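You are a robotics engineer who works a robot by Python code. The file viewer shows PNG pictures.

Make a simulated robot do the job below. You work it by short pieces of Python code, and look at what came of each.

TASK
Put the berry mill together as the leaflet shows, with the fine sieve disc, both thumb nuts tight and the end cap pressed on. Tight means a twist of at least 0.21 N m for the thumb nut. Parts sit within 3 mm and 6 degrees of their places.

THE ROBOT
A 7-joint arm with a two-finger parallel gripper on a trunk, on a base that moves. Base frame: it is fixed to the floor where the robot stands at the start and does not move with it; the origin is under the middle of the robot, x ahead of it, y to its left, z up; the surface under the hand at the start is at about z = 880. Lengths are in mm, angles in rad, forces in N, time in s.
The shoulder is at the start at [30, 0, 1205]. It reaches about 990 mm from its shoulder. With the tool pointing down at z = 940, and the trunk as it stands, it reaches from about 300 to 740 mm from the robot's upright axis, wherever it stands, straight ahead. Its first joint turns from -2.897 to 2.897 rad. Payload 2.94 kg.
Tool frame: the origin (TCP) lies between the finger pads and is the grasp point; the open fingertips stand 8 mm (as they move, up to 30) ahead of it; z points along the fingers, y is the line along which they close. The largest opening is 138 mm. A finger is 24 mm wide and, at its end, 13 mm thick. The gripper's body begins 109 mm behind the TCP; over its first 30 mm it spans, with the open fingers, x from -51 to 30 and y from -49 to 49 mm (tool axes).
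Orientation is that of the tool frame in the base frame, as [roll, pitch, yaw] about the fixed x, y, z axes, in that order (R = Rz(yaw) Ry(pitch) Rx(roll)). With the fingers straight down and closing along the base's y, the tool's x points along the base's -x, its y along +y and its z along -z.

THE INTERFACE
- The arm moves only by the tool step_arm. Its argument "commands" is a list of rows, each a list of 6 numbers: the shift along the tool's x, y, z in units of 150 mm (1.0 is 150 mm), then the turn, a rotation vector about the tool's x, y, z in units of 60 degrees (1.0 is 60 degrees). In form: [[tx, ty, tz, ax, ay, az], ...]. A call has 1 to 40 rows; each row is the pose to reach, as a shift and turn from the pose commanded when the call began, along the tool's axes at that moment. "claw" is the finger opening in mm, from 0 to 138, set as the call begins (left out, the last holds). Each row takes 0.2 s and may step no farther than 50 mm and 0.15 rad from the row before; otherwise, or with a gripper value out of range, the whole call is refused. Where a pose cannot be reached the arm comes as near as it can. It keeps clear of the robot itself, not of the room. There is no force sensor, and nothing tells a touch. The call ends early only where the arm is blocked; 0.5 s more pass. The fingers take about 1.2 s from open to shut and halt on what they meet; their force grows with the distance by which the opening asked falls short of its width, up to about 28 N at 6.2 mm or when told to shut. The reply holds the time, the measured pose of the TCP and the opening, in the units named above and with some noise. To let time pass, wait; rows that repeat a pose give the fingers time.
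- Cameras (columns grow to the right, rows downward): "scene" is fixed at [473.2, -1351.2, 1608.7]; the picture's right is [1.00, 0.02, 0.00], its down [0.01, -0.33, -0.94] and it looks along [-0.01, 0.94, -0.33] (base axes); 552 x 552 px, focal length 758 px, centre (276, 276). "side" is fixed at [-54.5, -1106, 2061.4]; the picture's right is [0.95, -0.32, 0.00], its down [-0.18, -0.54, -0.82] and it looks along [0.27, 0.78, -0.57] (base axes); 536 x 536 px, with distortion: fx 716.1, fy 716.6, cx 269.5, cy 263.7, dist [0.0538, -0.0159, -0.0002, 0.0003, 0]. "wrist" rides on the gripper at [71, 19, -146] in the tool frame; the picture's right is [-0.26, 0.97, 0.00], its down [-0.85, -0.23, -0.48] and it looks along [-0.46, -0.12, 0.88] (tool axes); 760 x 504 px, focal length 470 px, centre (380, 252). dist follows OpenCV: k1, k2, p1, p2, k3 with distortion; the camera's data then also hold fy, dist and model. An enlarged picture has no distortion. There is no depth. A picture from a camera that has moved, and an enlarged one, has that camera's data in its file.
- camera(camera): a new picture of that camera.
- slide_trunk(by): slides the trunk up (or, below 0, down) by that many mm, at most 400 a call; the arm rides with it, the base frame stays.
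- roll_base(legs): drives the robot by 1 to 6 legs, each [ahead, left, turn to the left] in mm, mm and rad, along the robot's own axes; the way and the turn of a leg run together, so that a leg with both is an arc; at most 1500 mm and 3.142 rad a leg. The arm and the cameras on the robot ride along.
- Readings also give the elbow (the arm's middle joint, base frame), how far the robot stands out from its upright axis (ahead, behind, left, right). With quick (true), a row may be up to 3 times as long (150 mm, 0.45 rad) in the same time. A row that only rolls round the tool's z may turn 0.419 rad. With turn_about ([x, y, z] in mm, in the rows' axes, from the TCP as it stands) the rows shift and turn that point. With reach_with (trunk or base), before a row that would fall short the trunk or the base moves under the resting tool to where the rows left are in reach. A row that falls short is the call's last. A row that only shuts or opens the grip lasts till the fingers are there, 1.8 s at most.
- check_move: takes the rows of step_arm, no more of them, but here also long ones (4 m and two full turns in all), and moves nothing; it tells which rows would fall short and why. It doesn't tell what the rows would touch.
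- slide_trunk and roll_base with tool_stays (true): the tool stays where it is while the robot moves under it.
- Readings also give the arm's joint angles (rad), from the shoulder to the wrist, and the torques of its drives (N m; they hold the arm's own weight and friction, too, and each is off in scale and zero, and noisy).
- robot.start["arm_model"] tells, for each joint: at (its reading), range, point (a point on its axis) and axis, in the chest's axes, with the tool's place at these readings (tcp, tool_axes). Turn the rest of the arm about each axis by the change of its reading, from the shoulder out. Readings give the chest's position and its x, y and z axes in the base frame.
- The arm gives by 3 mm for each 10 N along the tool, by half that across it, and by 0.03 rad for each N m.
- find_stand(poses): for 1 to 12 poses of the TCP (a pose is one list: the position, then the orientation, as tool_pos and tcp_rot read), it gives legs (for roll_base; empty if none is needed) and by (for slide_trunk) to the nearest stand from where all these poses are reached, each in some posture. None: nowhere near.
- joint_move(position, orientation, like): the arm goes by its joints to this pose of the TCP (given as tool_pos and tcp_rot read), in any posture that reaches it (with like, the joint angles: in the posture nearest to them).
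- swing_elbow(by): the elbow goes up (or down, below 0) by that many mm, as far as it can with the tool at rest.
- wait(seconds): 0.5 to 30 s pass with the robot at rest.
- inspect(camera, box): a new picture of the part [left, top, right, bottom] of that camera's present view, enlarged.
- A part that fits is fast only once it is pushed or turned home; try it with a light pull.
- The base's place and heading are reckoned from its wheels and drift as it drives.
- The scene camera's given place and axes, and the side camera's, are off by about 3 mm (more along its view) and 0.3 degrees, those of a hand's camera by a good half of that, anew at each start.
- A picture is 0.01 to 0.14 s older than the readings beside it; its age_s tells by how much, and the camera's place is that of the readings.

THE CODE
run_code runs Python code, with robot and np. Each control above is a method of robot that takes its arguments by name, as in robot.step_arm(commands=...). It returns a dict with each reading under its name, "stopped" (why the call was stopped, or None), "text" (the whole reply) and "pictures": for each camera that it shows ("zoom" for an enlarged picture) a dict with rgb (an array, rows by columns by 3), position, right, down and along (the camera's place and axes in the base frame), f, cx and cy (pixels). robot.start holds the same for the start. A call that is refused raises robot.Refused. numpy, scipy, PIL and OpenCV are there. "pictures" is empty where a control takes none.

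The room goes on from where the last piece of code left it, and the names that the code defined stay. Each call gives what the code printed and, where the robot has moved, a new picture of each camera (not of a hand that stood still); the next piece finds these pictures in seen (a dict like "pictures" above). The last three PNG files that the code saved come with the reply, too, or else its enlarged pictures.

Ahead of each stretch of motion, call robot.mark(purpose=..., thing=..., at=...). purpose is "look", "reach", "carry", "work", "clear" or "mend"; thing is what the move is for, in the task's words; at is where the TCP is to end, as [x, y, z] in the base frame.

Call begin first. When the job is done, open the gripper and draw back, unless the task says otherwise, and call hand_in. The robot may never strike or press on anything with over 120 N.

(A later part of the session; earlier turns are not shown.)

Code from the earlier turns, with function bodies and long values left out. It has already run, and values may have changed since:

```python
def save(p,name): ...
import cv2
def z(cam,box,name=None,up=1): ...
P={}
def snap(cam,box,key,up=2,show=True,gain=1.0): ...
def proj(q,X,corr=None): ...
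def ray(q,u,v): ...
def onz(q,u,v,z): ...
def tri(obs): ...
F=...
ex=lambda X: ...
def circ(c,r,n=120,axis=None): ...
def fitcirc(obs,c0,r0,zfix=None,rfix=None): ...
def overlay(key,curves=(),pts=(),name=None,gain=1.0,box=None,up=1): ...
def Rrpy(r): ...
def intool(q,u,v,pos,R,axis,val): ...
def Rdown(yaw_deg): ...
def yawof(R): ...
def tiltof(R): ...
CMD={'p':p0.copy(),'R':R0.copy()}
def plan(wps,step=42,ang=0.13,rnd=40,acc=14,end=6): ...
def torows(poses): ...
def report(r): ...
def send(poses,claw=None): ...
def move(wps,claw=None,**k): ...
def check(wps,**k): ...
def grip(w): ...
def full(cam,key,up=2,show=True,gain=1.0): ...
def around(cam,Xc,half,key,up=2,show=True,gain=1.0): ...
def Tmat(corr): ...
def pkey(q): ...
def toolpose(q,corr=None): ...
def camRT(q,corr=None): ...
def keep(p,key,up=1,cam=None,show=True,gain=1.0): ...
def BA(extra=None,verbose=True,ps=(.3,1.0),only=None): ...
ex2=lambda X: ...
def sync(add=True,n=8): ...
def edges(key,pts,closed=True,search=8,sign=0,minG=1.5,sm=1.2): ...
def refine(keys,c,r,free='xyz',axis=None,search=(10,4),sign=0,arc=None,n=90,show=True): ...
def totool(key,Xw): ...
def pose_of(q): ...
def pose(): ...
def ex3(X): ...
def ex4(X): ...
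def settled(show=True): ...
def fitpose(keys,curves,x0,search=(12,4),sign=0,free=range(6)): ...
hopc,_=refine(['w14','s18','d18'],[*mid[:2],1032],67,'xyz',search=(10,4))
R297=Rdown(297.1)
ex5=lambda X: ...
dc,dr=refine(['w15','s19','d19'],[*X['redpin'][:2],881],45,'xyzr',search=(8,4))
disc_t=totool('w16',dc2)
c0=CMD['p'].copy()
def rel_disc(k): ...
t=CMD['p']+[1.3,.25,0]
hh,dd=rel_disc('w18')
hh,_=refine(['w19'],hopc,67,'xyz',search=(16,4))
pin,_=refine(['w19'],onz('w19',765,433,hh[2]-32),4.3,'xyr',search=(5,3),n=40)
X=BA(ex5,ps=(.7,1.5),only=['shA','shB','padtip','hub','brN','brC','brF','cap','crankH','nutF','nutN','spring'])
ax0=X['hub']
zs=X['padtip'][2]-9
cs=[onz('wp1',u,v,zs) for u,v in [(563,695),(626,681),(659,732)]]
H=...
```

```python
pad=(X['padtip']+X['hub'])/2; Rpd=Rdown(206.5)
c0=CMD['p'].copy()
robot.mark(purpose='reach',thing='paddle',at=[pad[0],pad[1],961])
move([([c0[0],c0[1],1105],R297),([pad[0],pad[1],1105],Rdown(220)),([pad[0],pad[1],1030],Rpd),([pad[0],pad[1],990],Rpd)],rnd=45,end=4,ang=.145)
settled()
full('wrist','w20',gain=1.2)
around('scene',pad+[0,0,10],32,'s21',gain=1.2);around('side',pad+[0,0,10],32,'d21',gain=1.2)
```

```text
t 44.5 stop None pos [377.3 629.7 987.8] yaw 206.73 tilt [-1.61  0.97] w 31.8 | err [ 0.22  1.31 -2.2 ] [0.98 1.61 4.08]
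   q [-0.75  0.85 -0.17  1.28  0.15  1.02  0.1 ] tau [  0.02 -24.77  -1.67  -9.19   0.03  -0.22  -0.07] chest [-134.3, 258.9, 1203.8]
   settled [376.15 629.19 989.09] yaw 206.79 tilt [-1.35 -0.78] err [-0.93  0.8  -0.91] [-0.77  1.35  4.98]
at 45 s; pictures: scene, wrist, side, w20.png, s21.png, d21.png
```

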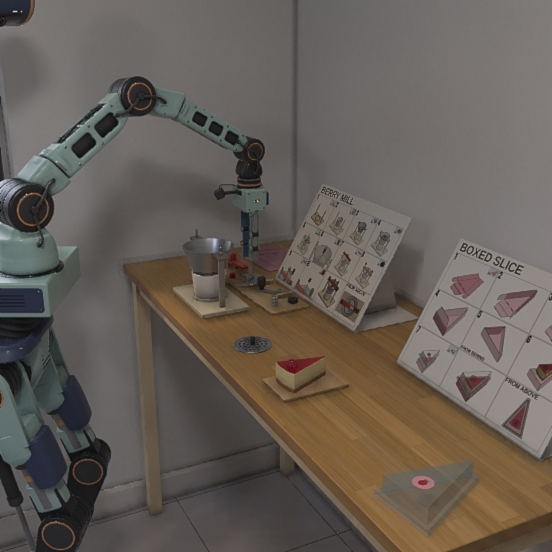

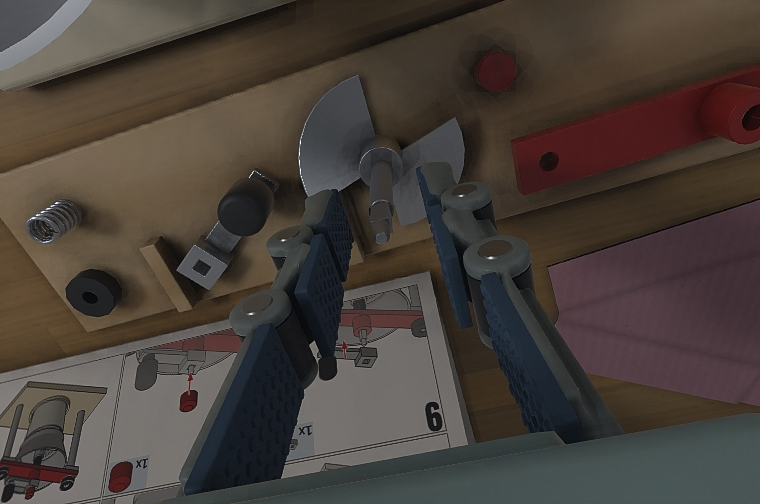

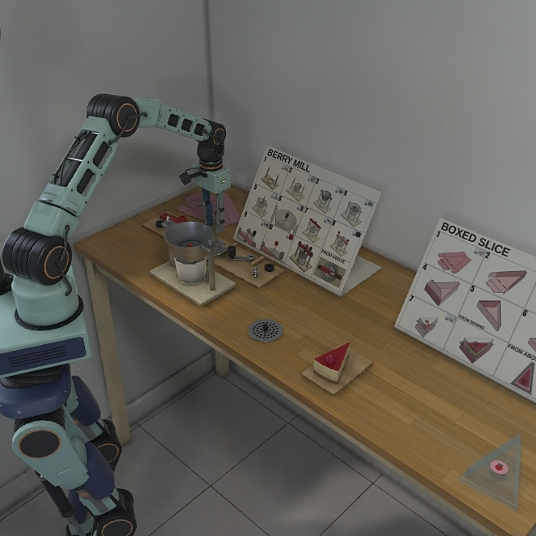

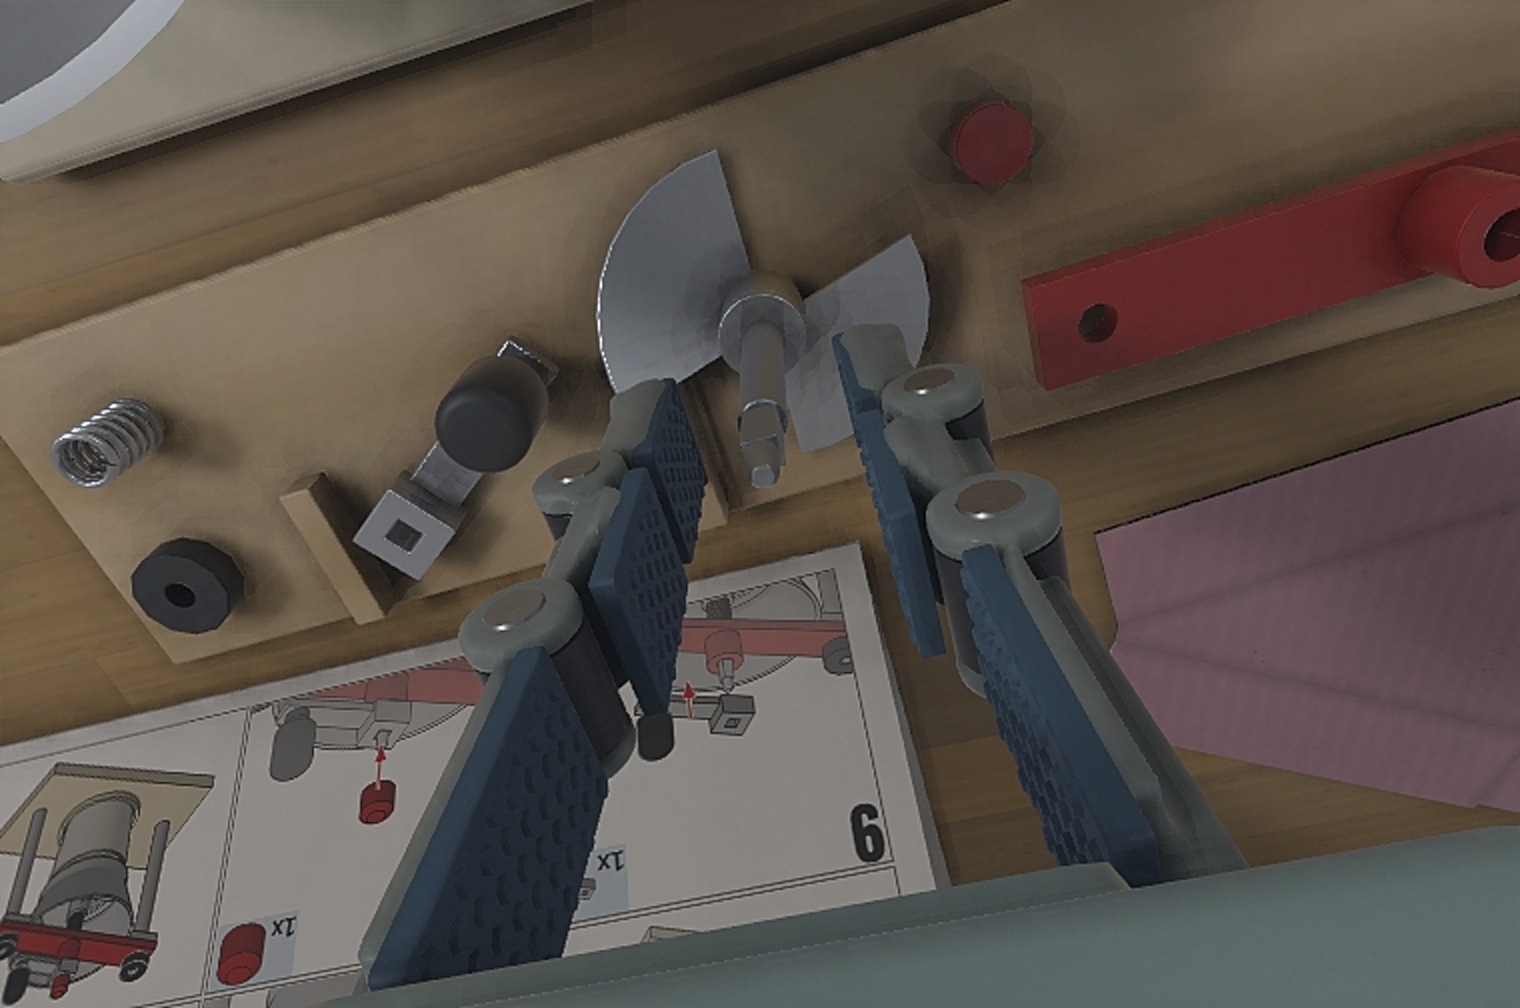

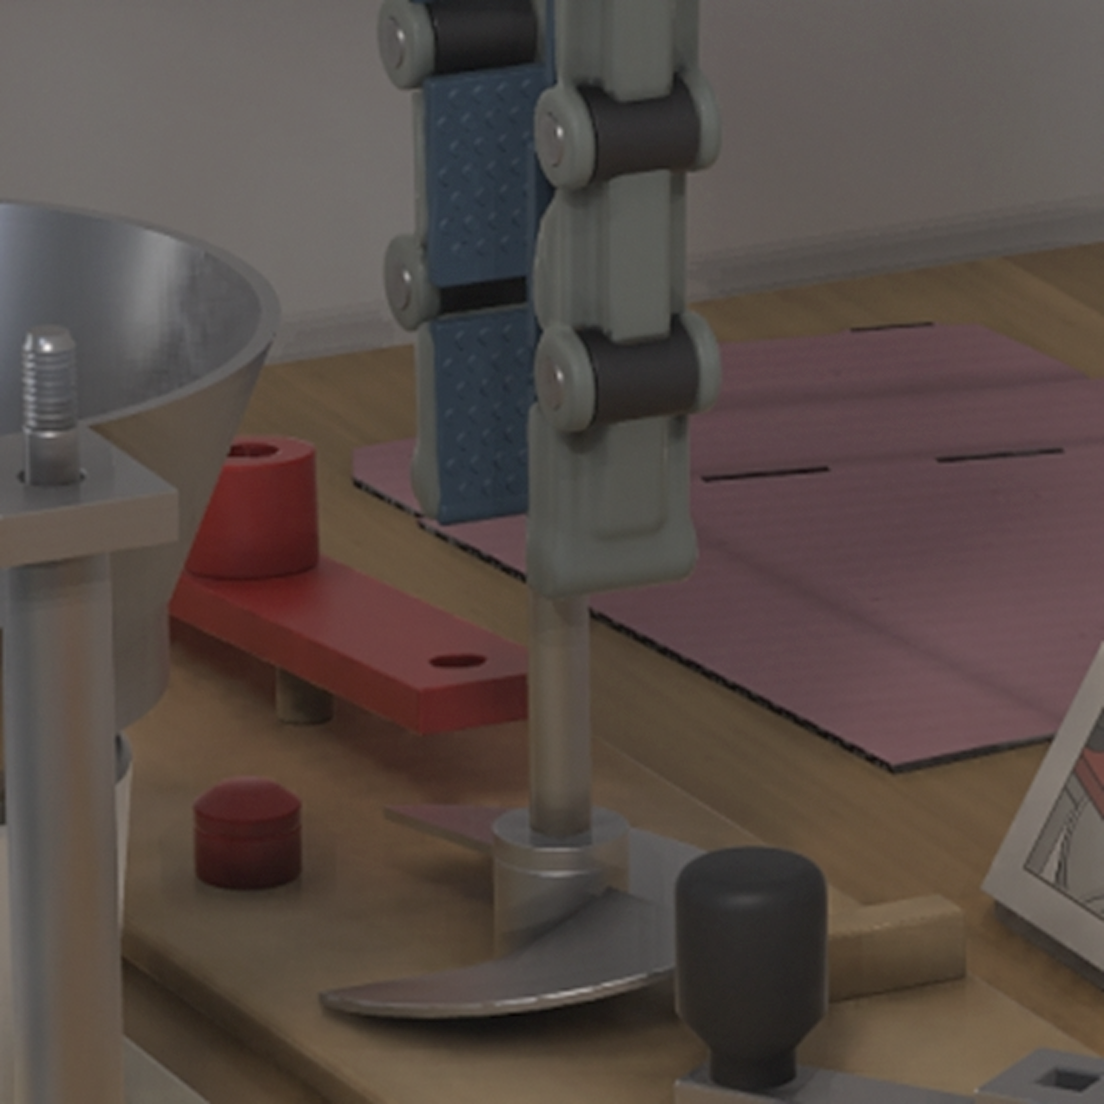

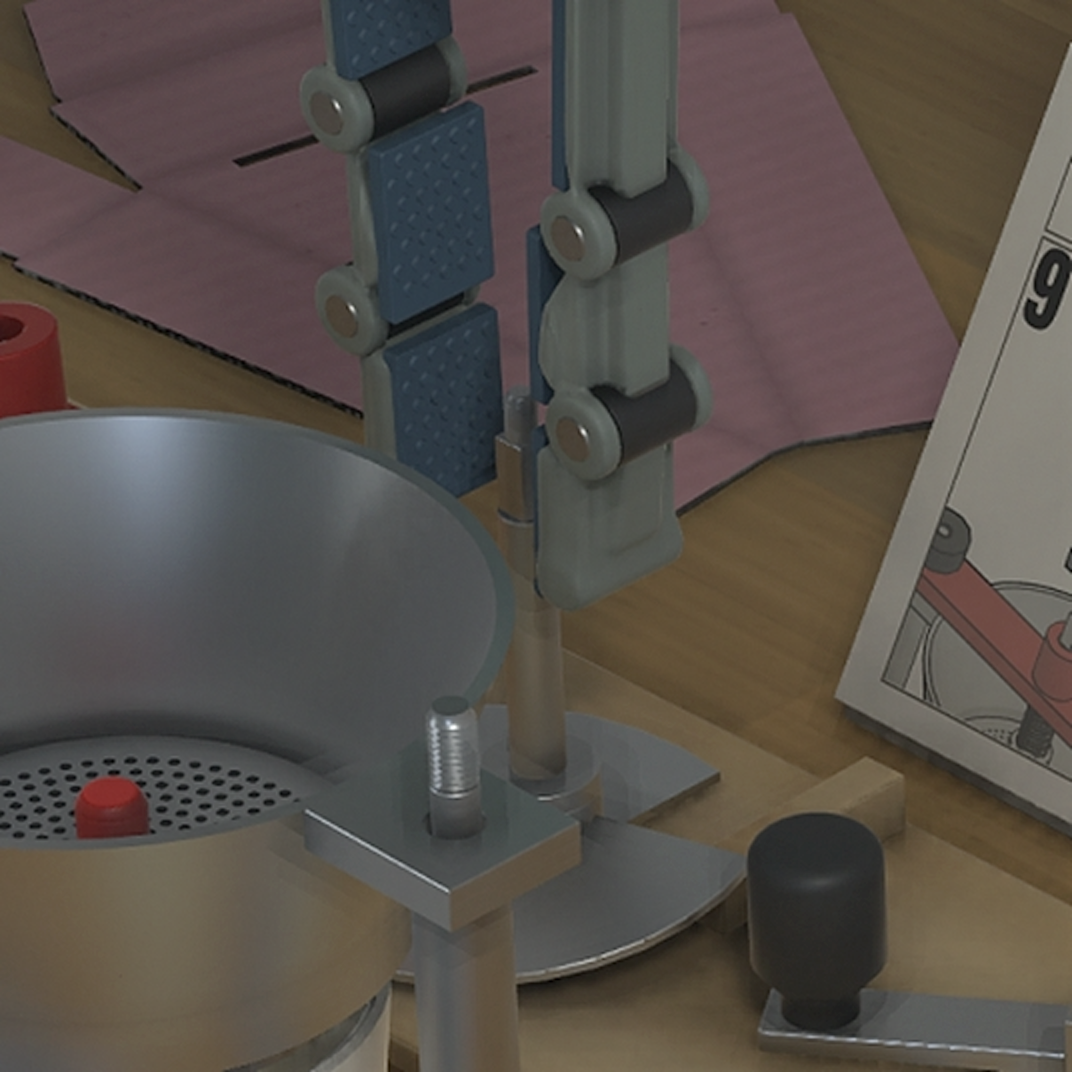

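```python
around('wrist',X['crankH']+[-15,20,5],70,'wc1',show=False)
for n,uv in dict(padtip=(764,476),hub=(762,333),cap=(993,143),brN=(1097,322),crankH=(402,535),nutN=(180,595),spring=(80,459)).items(): F[n].append(('w20',*uv))
X=BA(ex5,ps=(.7,1.5),verbose=False)
print({n:X[n] for n in ['padtip','hub','cap','brN','crankH','nutN','spring']})
print(totool('w20',X['padtip']),totool('w20',X['hub']))
p,R=toolpose(P['w20']); pad=(X['padtip']+X['hub'])/2; off=pad-p; print(off)
t=CMD['p']+[.7*off[0],.7*off[1],0]
move([([t[0],t[1],961.5],Rpd)],step=12,end=4)
grip(0); settled()
full('wrist','w21',show=False); around('wrist',X['hub']+[0,0,30],125,'w21z',gain=1.3)
```

```text
{'padtip': array([376.91, 628.43, 985.88]), 'hub': array([376.84, 628.25, 909.13]), 'cap': array([323.14, 672.42, 898.85]), 'brN': array([356.25, 707.56, 910.98]), 'crankH': array([459.09, 539.4 , 899.65]), 'nutN': array([493.24, 474.84, 899.69]), 'spring': array([445.6 , 459.1 , 910.31])}
[-0.03 -0.86  2.33] [ 0.05 -0.99 79.08]
[  0.37  -0.85 -40.71]
t 45.5 stop None pos [378.2 628.7 962.2] yaw 206.73 tilt [-2.51  2.76] w 31.8 | err [0.86 0.9  0.7 ] [2.76 2.5  4.08]
   q [-0.74  0.89 -0.16  1.29  0.15  0.97  0.09] tau [  0.41 -23.67  -1.31  -8.45   0.05  -0.25  -0.08] chest [-134.2, 258.9, 1203.7]
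t 46.3 stop None pos [378.2 628.5 962. ] yaw 206.39 tilt [-1.98 -2.76] w 10.3 | err [0.86 0.7  0.5 ] [-2.76  1.98 -1.92]
   q [-0.74  0.89 -0.16  1.29  0.15  0.97  0.1 ] tau [ -0.29 -24.13  -1.59  -9.1    0.03  -0.17  -0.06] chest [-134.2, 258.9, 1203.7]
   settled [378.13 629.57 961.03] yaw 206.22 tilt [-1.1   0.53] err [ 0.79  1.77 -0.47] [ 0.53  1.1  -4.83]
at 46 s; pictures: scene, wrist, side, w21z.png
```

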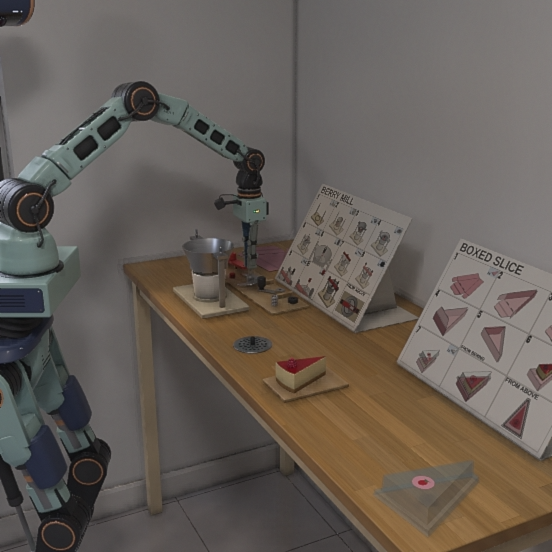

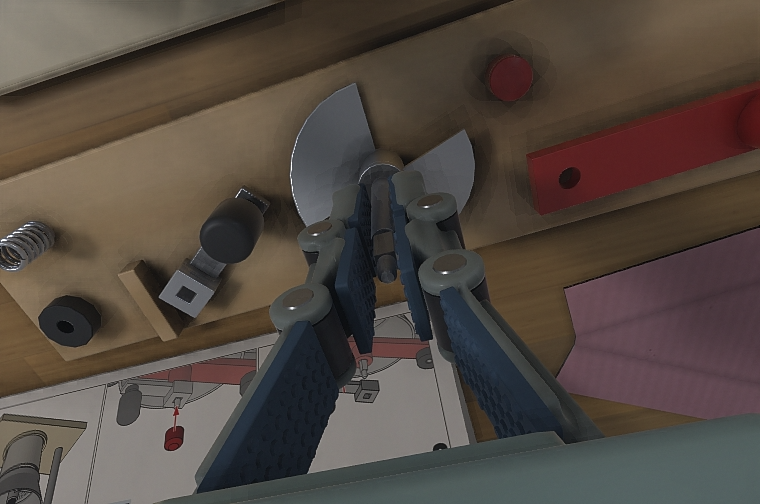

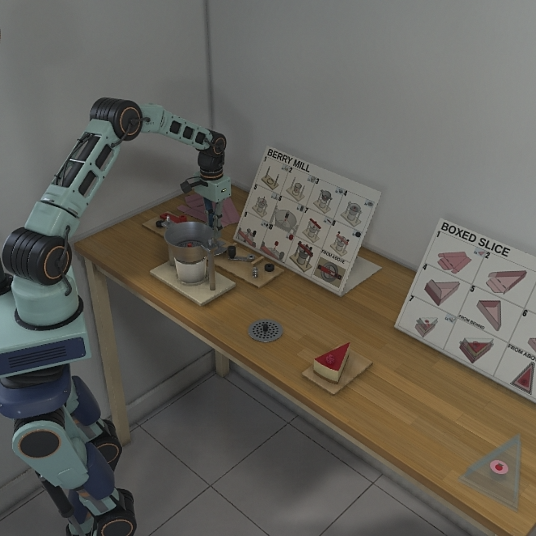

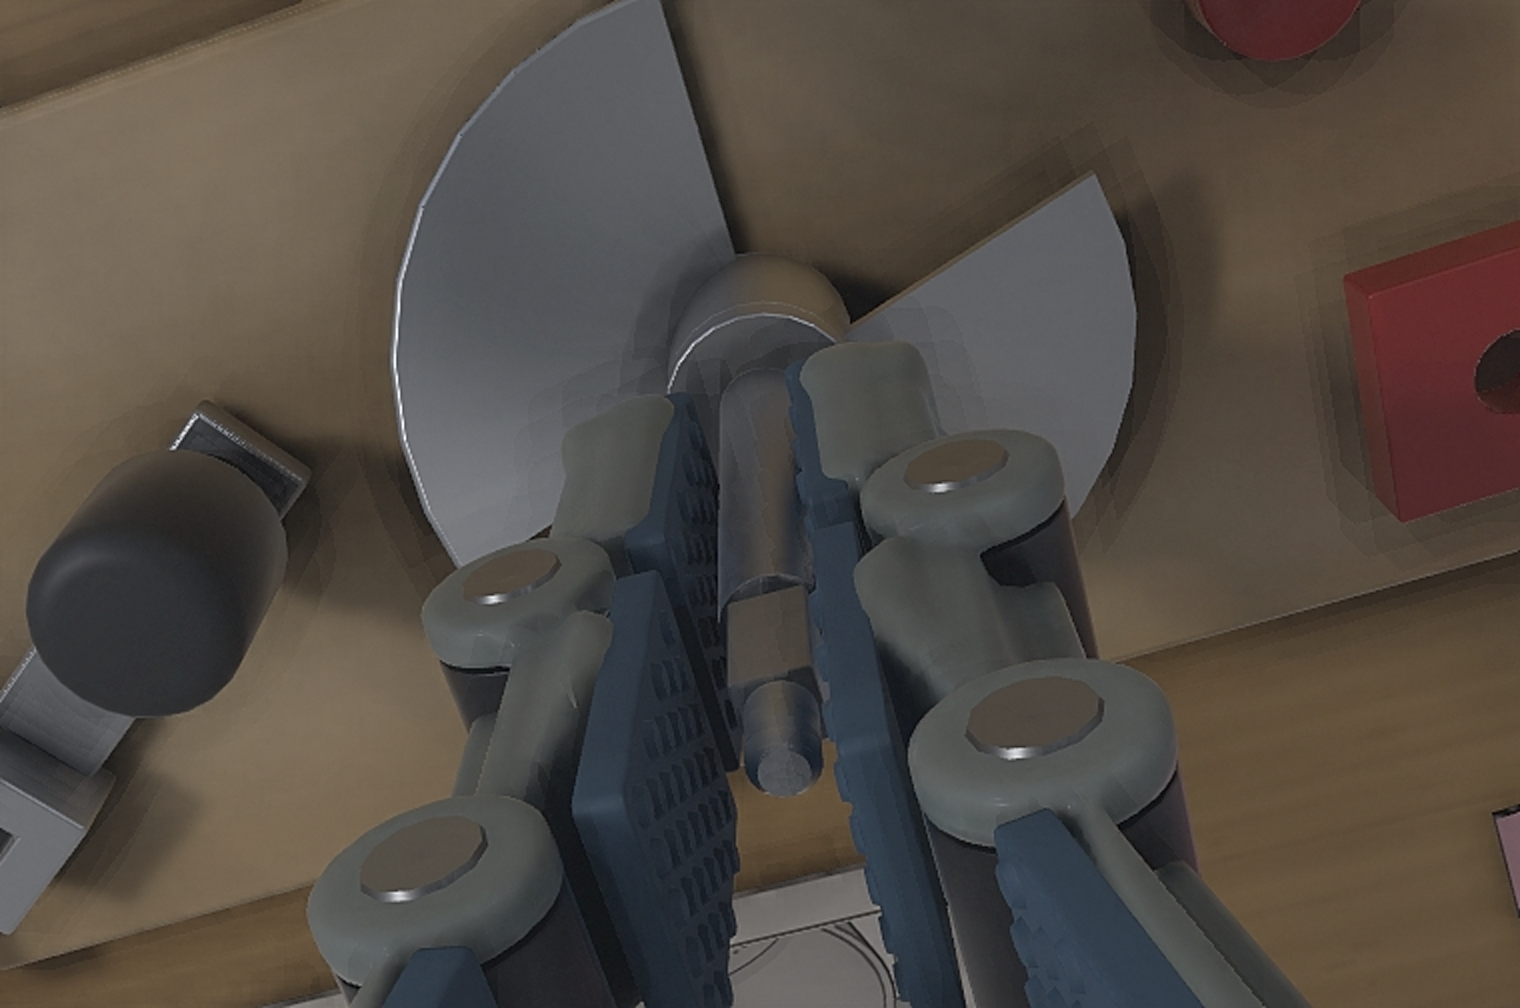

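```python
p,R=toolpose(P['w21z']); tipw=onz('w21z',784,774,985.9); hubw,hr=refine('w21z',[*tipw[:2],909.1],11,'xyr',search=(14,5),arc=lambda k,e:e[1][1]<392 and 665<e[1][0]<835)
pad_tip_t=totool('w21z',tipw); pad_hub_t=totool('w21z',hubw); print(pad_tip_t,pad_hub_t,hr)
pinw=np.array([274.7,505.4,1000.5])
t=pinw-R297@pad_hub_t; t[2]=982.4+76
robot.mark(purpose='carry',thing='paddle',at=t.tolist())
c0=CMD['p'].copy()
move([([c0[0],c0[1],1030],Rpd),([c0[0],c0[1],1135],Rdown(235)),([t[0],t[1],1135],Rdown(290)),([t[0],t[1],1086],R297,22)],rnd=35,end=4,ang=.145)
settled()
full('wrist','w22',show=False); around('wrist',pinw+[0,0,40],150,'w22z',gain=1.3)
around('scene',pinw+[0,0,50],36,'s22',gain=1.2);around('side',pinw+[0,0,45],36,'d22',gain=1.2)
```

```text
refine ['w21z'] [378.41 629.43 909.1   10.63] n 31 inl 24 med 0.28
[ -0.49   0.56 -24.87] [-0.23 -0.3  51.93] 10.626176874642969
t 49.9 stop None pos [ 273.   505.1 1086.4] yaw 297.20 tilt [-1.39 -2.96] w 10.3 | err [-1.54  0.04  0.4 ] [-2.96  1.39  1.81]
   q [-0.49  0.33  0.1   1.87 -0.04  0.95 -1.43] tau [  0.28 -16.99   0.41  -9.64  -0.04  -0.19   0.03] chest [-133.8, 259.3, 1204.8]
   settled [ 272.66  505.24 1085.91] yaw 297.13 tilt [-1.33 -2.86] err [-1.88  0.18 -0.09] [-2.86  1.33  0.59]
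at 50 s; pictures: scene, wrist, side, w22z.png, s22.png, d22.png
```

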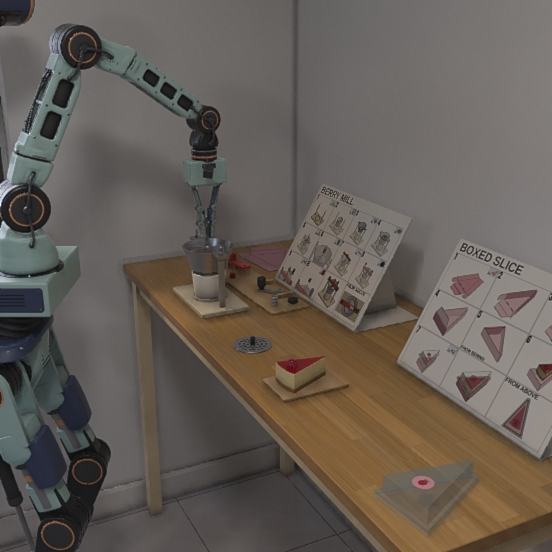

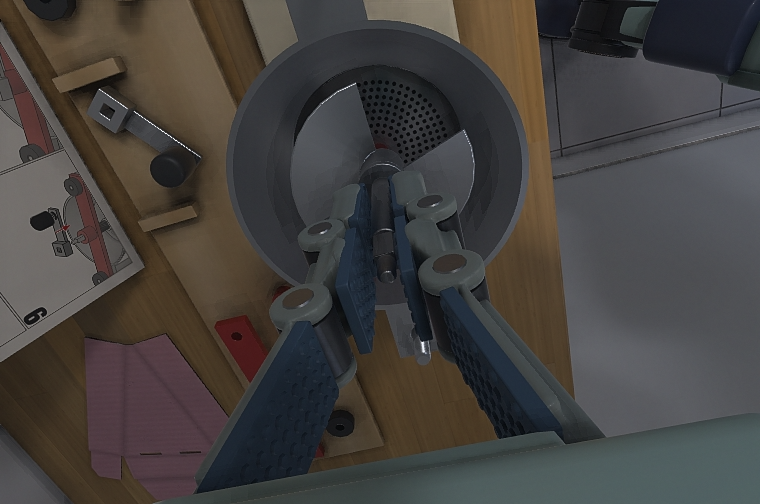

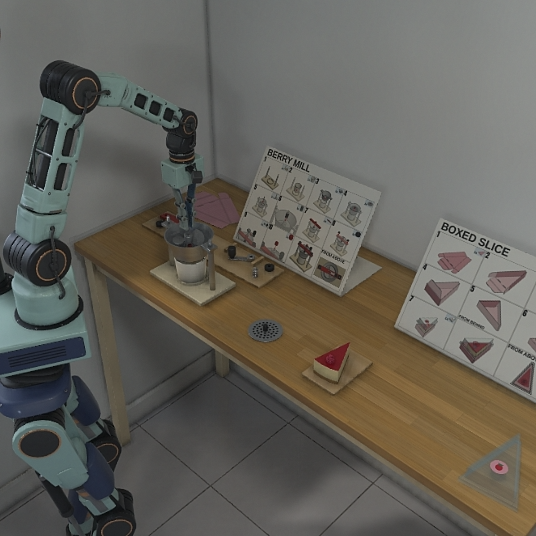

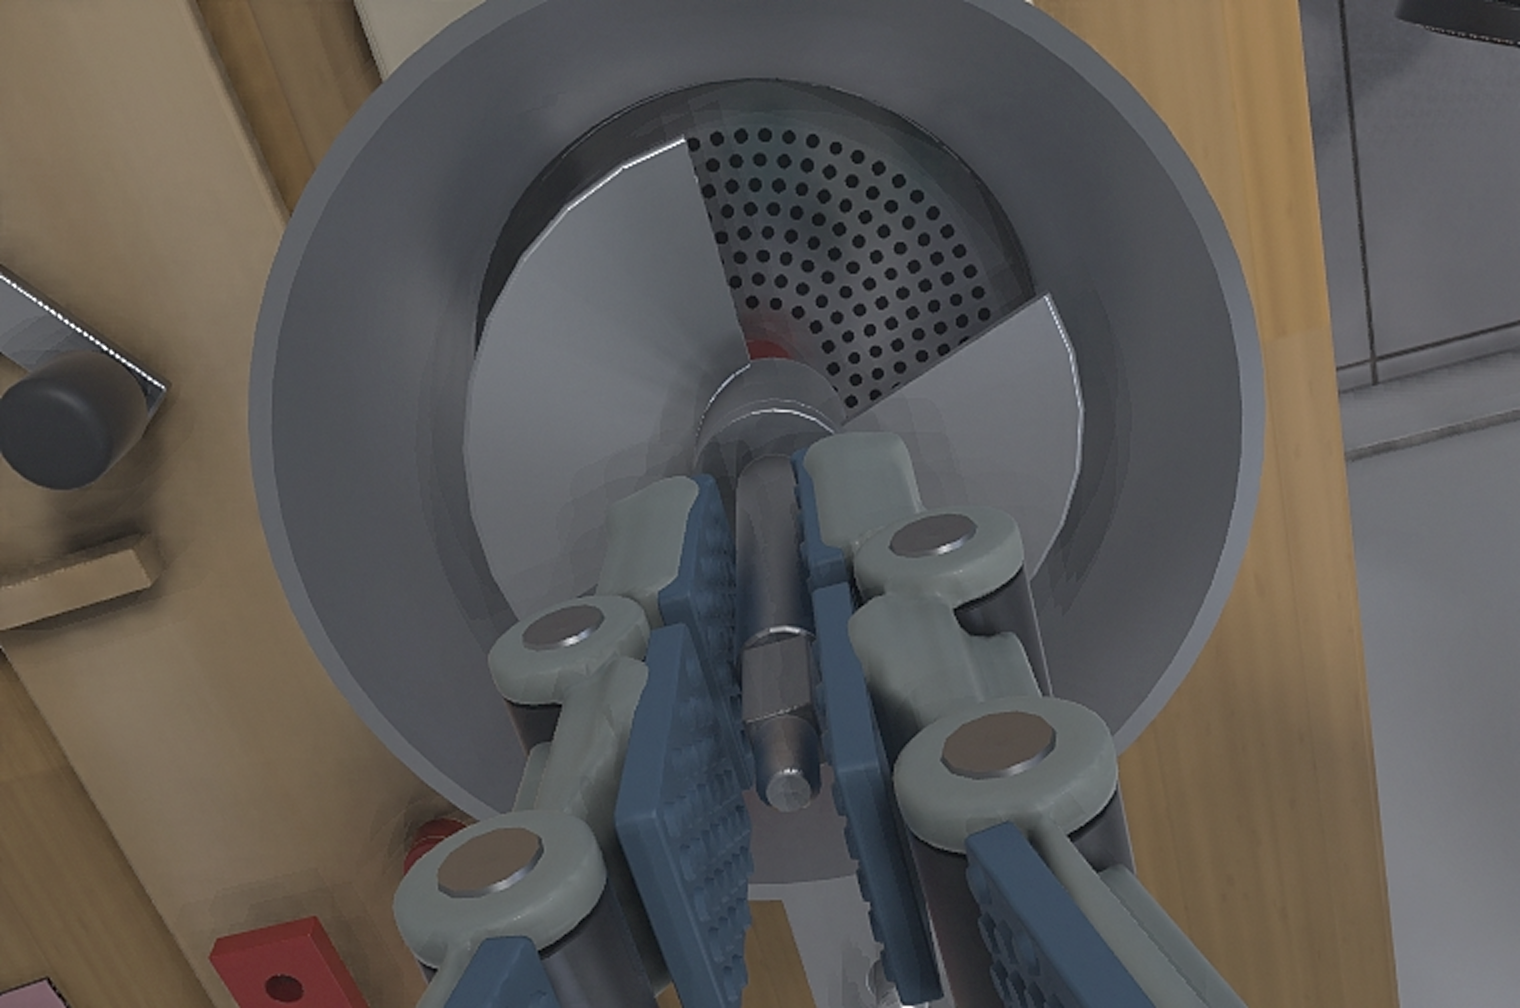

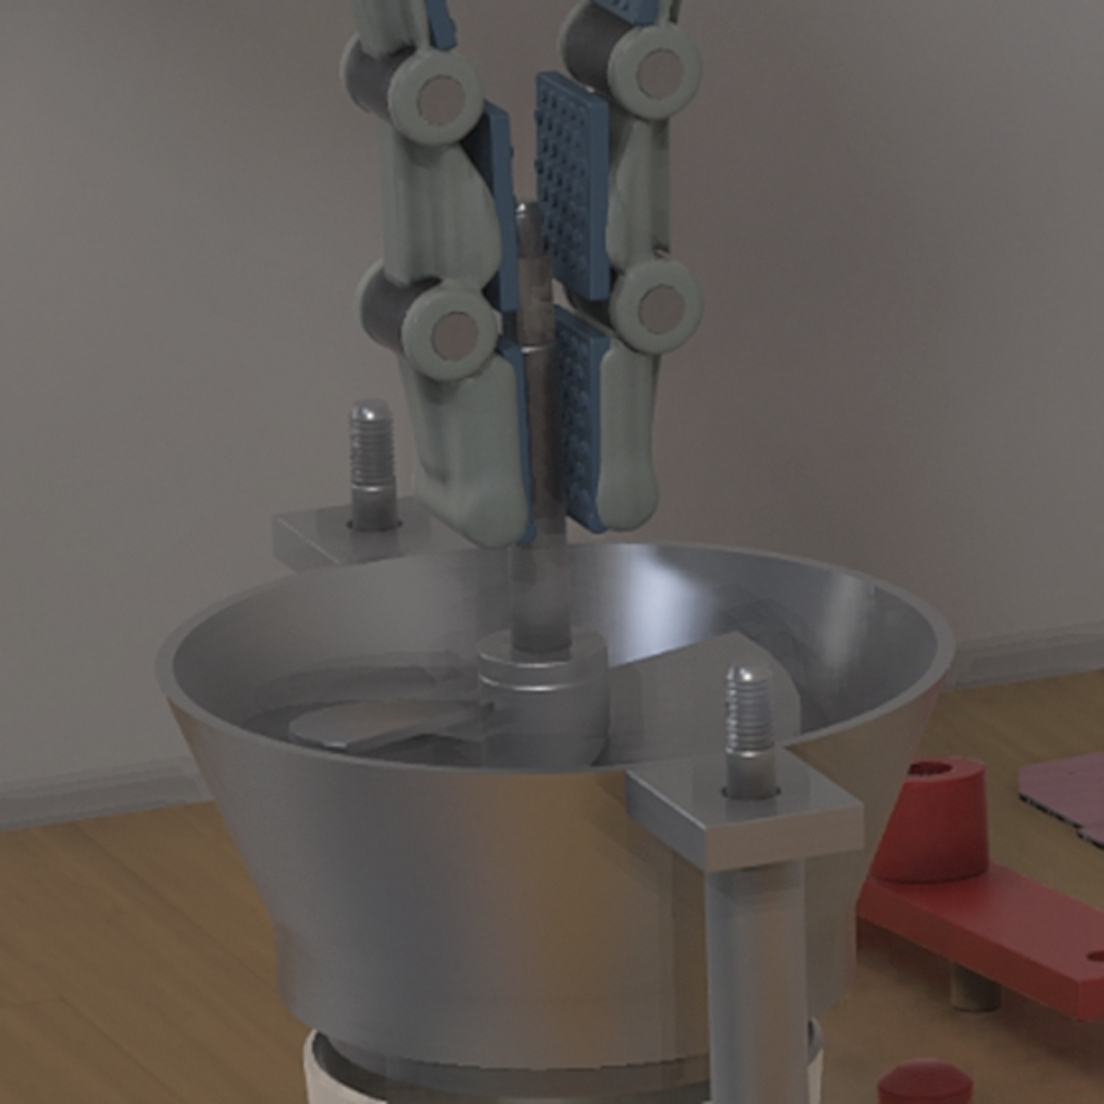

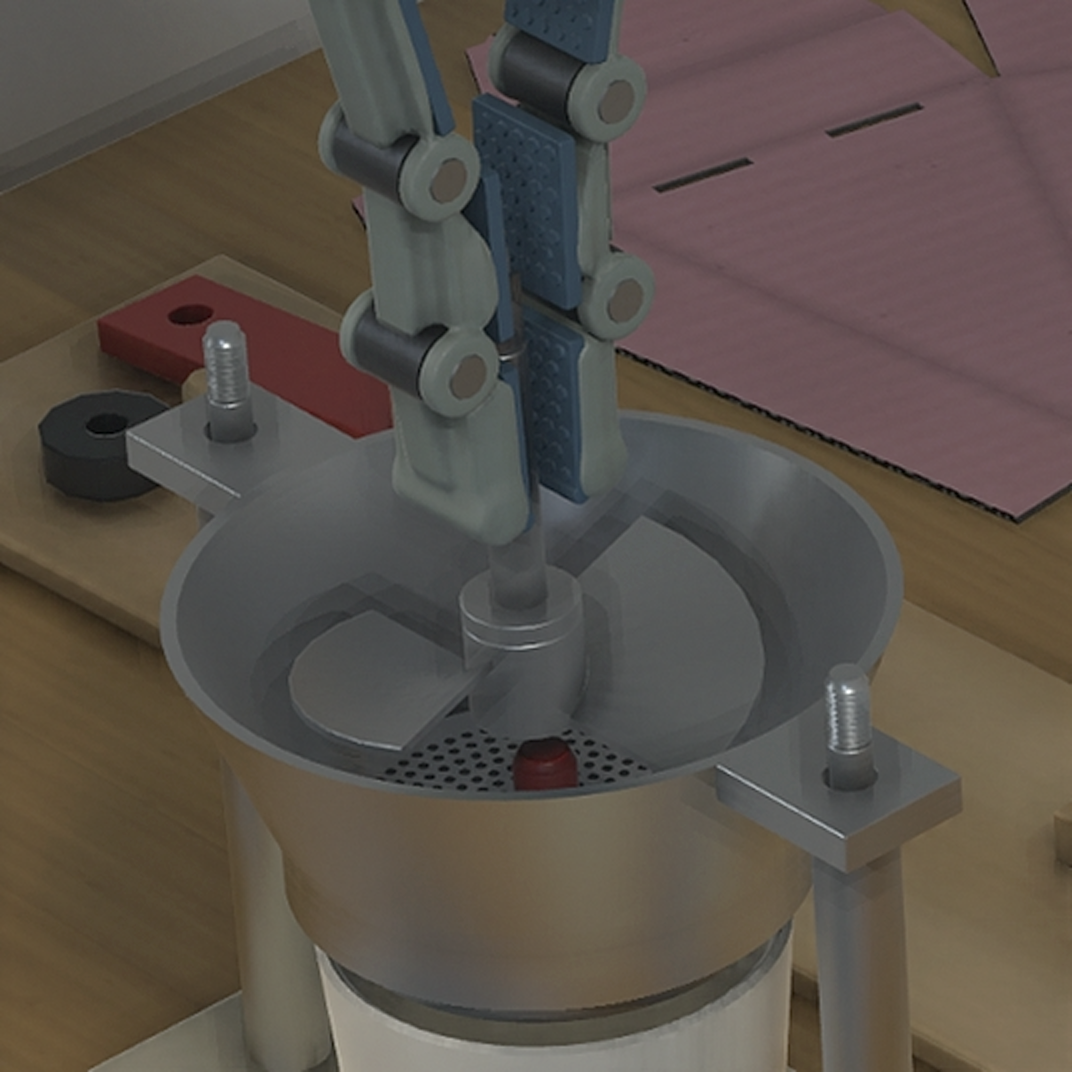

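```python
hh,_=refine(['w22'],hopc,67,'xyz',search=(16,4),sign=0)
p,R=toolpose(P['w22']); axv=(pad_hub_t-pad_tip_t)/76.8; bot=p+R@(pad_hub_t+axv*23.8); print('wrist: bottom',bot,'off',hh+[-.17,-.5,-32]-bot)
hf,_=refine(['s22','d22'],hopc,67,'xy',search=(10,4)); 
hubf=tri([('s22',543,645),('d22',520,595)]); print('fixed hub',hubf,'from wrist',p+R@pad_hub_t, 'hopper',hf,hh)
print(onz('s22',543,645,1034),onz('d22',520,595,1034),onz('d22',544,746,1000.5),onz('d21',112,788,1000.5))
```

```text
refine ['w22'] [ 274.98  505.98 1032.97   67.  ] n 68 inl 63 med 0.20
wrist: bottom [ 273.    505.41 1010.19] off [ 1.81  0.07 -9.22]
refine ['s22', 'd22'] [ 274.77  506.83 1032.4    67.  ] n 145 inl 130 med 0.25
fixed hub [ 272.54  506.74 1033.66] from wrist [ 272.76  505.43 1033.99] hopper [ 274.77  506.83 1032.4 ] [ 274.98  505.98 1032.97]
[ 272.7   505.88 1034.  ] [ 272.35  506.08 1034.  ] [ 274.86  506.94 1000.5 ] [ 275.14  506.87 1000.5 ]
at 50 s; pictures: none, as the robot has not moved
```

```python
t=CMD['p']+[2.0,.1,0]
move([([t[0],t[1],1080],R297),([t[0],t[1],1071],R297)],step=4,rnd=2,end=3); settled()
full('wrist','w23',show=False)
hh,_=refine(['w23'],hopc,67,'xyz',search=(16,4),sign=0)
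p,R=toolpose(P['w23']); bot=p+R@(pad_hub_t+axv*23.8); print('wrist: bottom',bot,'off',hh+[-.17,-.5,-32]-bot)
around('side',pinw+[0,0,30],25,'d23',gain=1.3)
```

```text
t 51.0 stop None pos [ 275.9  505.2 1070.7] yaw 297.15 tilt [-0.03 -5.63] w 10.3 | err [-0.64  0.04 -0.3 ] [-5.63  0.03  0.81]
   q [-0.48  0.35  0.1   1.88 -0.05  0.91 -1.43] tau [ -0.1  -16.19   0.24  -9.14  -0.13  -0.08  -0.02] chest [-133.9, 259.3, 1204.8]
   settled [ 276.47  504.51 1071.86] yaw 297.06 tilt [ 0.77 -3.17] err [-0.07 -0.65  0.86] [-3.17 -0.77 -0.77]
refine ['w23'] [ 276.15  505.77 1034.17   67.  ] n 70 inl 65 med 0.16
wrist: bottom [276.96 504.66 996.13] off [-0.98  0.61  6.04]
at 51 s; pictures: scene, wrist, side, d23.png
```

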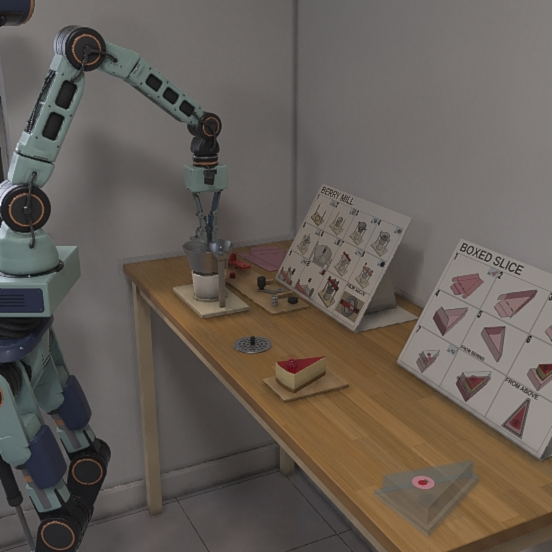

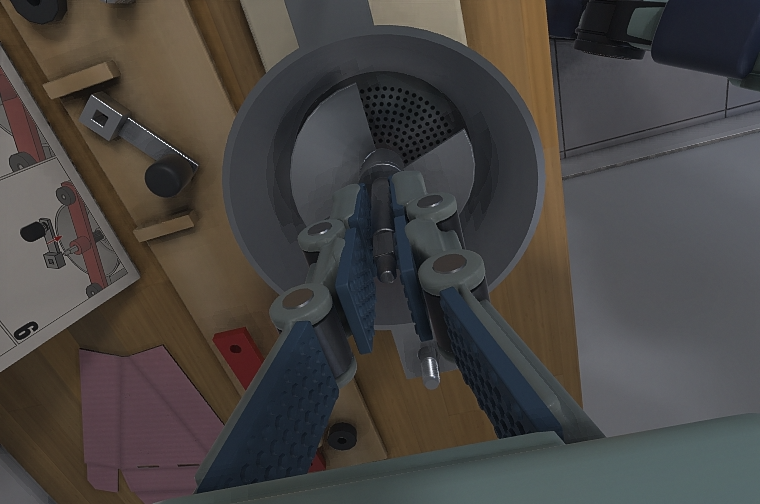

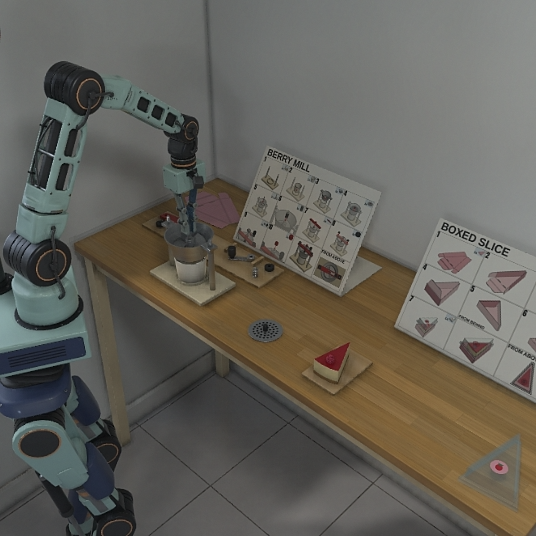

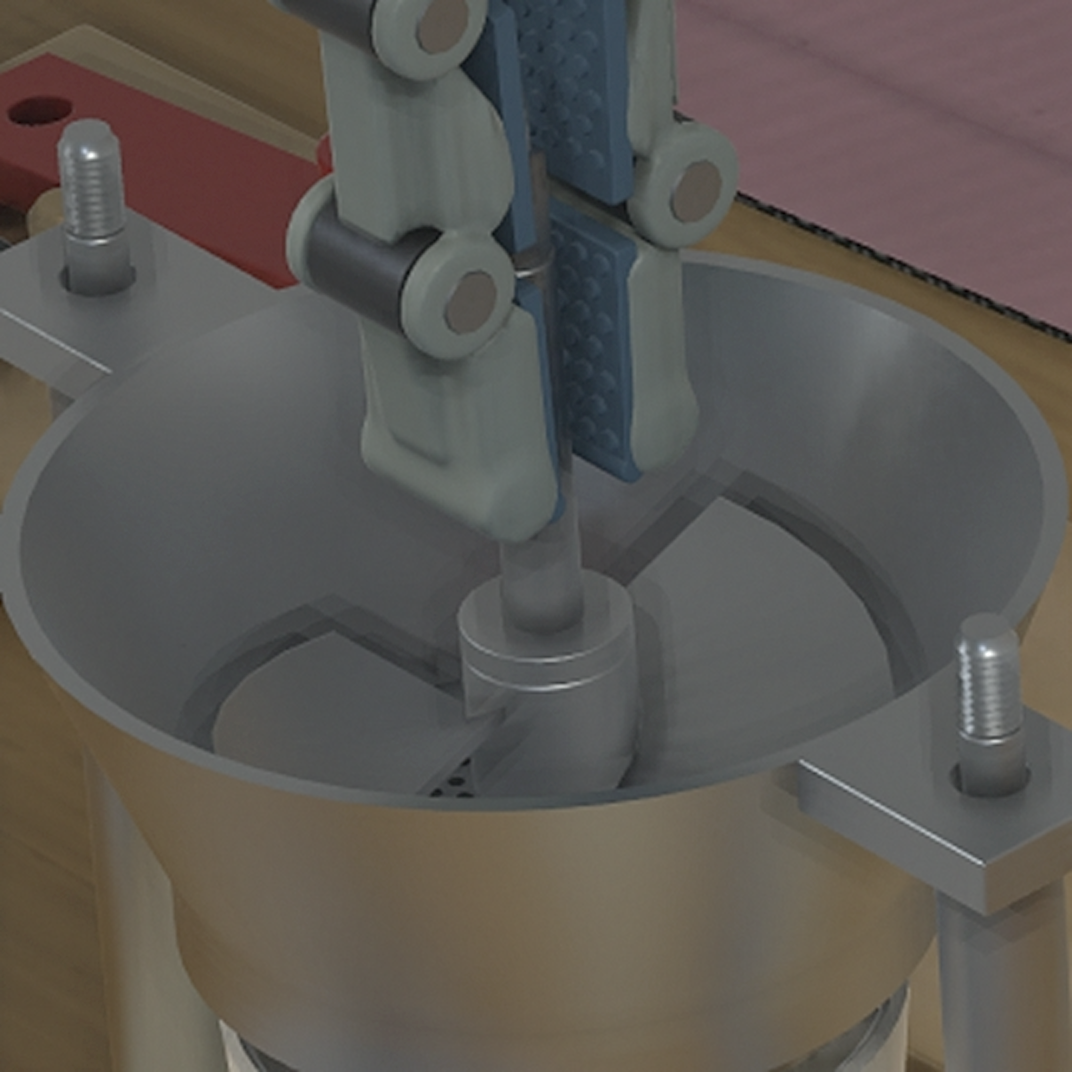

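```python
t=CMD['p']+[-.5,.3,0]
move([([t[0],t[1],1058.3],R297)],step=4,end=3); settled()
full('wrist','w24',show=False)
hh,_=refine(['w24'],hopc,67,'xyz',search=(16,4),sign=0)
p,R=toolpose(P['w24']); bot=p+R@(pad_hub_t+axv*23.8); print('wrist: bottom',bot,'off',hh+[-.17,-.5,-32]-bot, 'tip px',proj('w24',p+R@pad_tip_t))
around('wrist',pinw+[0,0,20],150,'w24z',gain=1.3); print(proj('w24z',p+R@pad_tip_t))
```

```text
t 52.1 stop None pos [ 276.1  505.8 1058.3] yaw 297.15 tilt [-0.94 -3.85] w 10.3 | err [0.06 0.34 0.  ] [-3.85  0.94  0.81]
   q [-0.49  0.38  0.1   1.89 -0.05  0.88 -1.43] tau [  0.26 -14.98   0.49  -8.13   0.07  -0.28  -0.03] chest [-134.1, 259.2, 1204.8]
   settled [ 276.37  507.68 1058.72] yaw 297.10 tilt [-0.85 -1.25] err [0.33 2.22 0.42] [-1.25  0.85  0.03]
refine ['w24'] [ 275.75  507.55 1029.01   67.  ] n 60 inl 32 med 1.34
wrist: bottom [276.75 507.97 982.99] off [-1.16 -0.93 14.02] tip px [774.88 555.89]
[756.37 785.66]
at 52 s; pictures: scene, wrist, side, w24z.png
```

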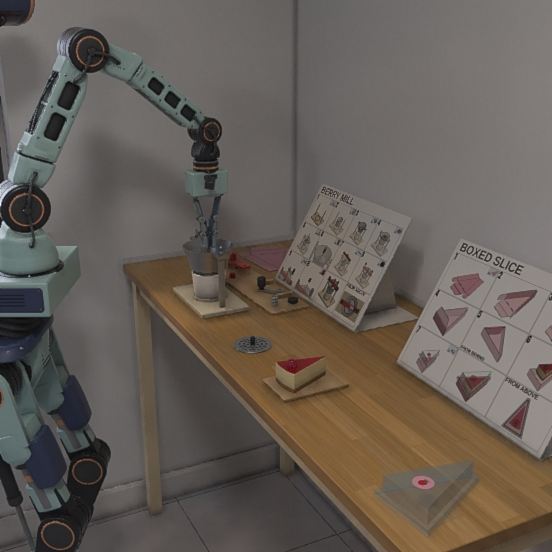

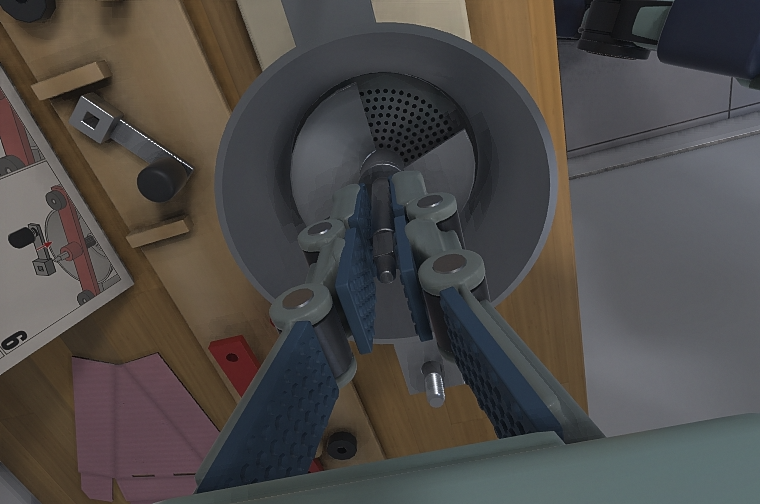

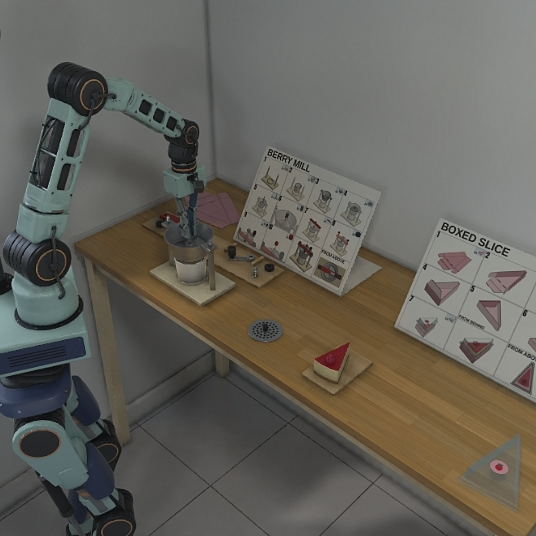

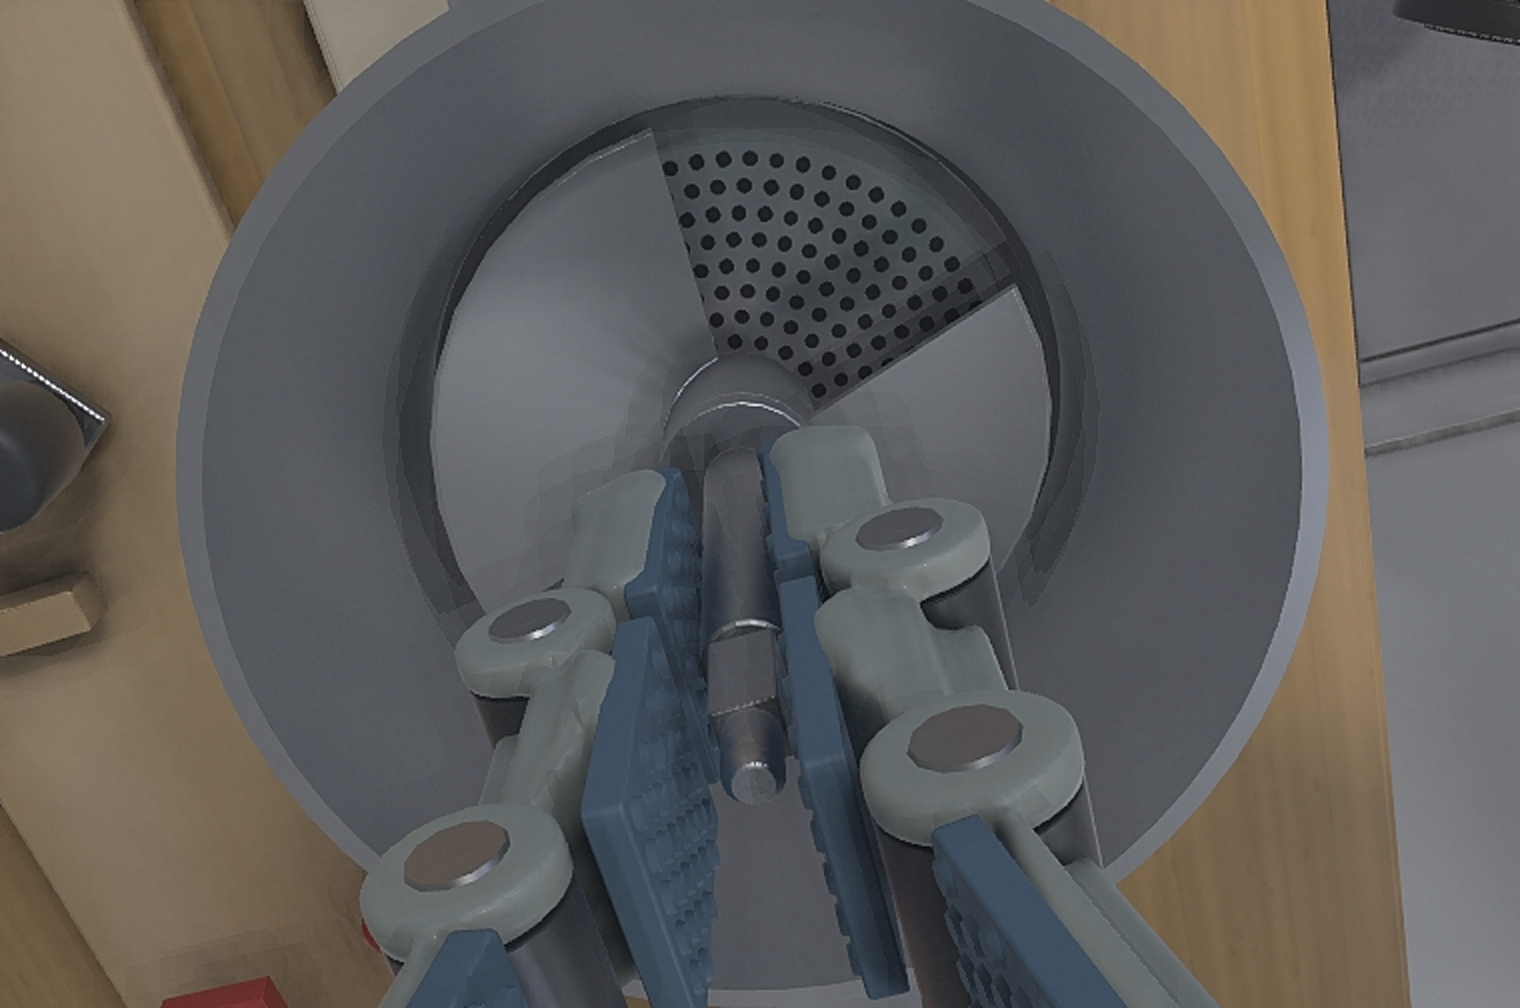

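```python
robot.mark(purpose='clear',thing='paddle',at=[t[0],t[1],1130])
grip(30)
around('wrist',pinw+[0,0,20],150,'w25z',show=False)
sp=X['spring'].copy(); c0=CMD['p'].copy()
robot.mark(purpose='reach',thing='spring',at=[sp[0],sp[1],921])
move([([c0[0],c0[1],1145],R297),([sp[0]-15,sp[1]+4,1135],R297),([sp[0],sp[1],1030],R297),([sp[0],sp[1],952],R297)],rnd=30,end=4)
settled()
full('wrist','w26',show=False); around('wrist',sp,110,'w26z',gain=1.3)
around('scene',[274.7,506.5,1050],36,'s26',gain=1.2);around('side',[274.7,506.5,1040],36,'d26',gain=1.2)
```

```text
t 52.9 stop None pos [ 276.   506.5 1056.8] yaw 297.15 tilt [ 0.84 -2.94] w 30.0 | err [-0.04  1.04 -1.5 ] [-2.94 -0.84  0.81]
   q [-0.49  0.38  0.1   1.89 -0.05  0.88 -1.43] tau [  0.1  -16.43   0.1   -8.74   0.    -0.13   0.  ] chest [-134.0, 259.2, 1204.8]
t 55.9 stop None pos [446.2 459.6 949.7] yaw 297.15 tilt [-0.94 -3.85] w 30.0 | err [ 0.6  0.5 -2.3] [-3.85  0.94  0.81]
   q [-0.33  0.85  0.02  1.4  -0.03  0.89 -1.68] tau [  0.14 -23.6    0.07  -8.13  -0.04  -0.22   0.02] chest [-135.0, 260.4, 1204.4]
   settled [444.19 458.16 950.52] yaw 297.11 tilt [-1.37 -2.78] err [-1.41 -0.94 -1.48] [-2.78  1.37  0.12]
at 56 s; pictures: scene, wrist, side, w26z.png, s26.png, d26.png
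```

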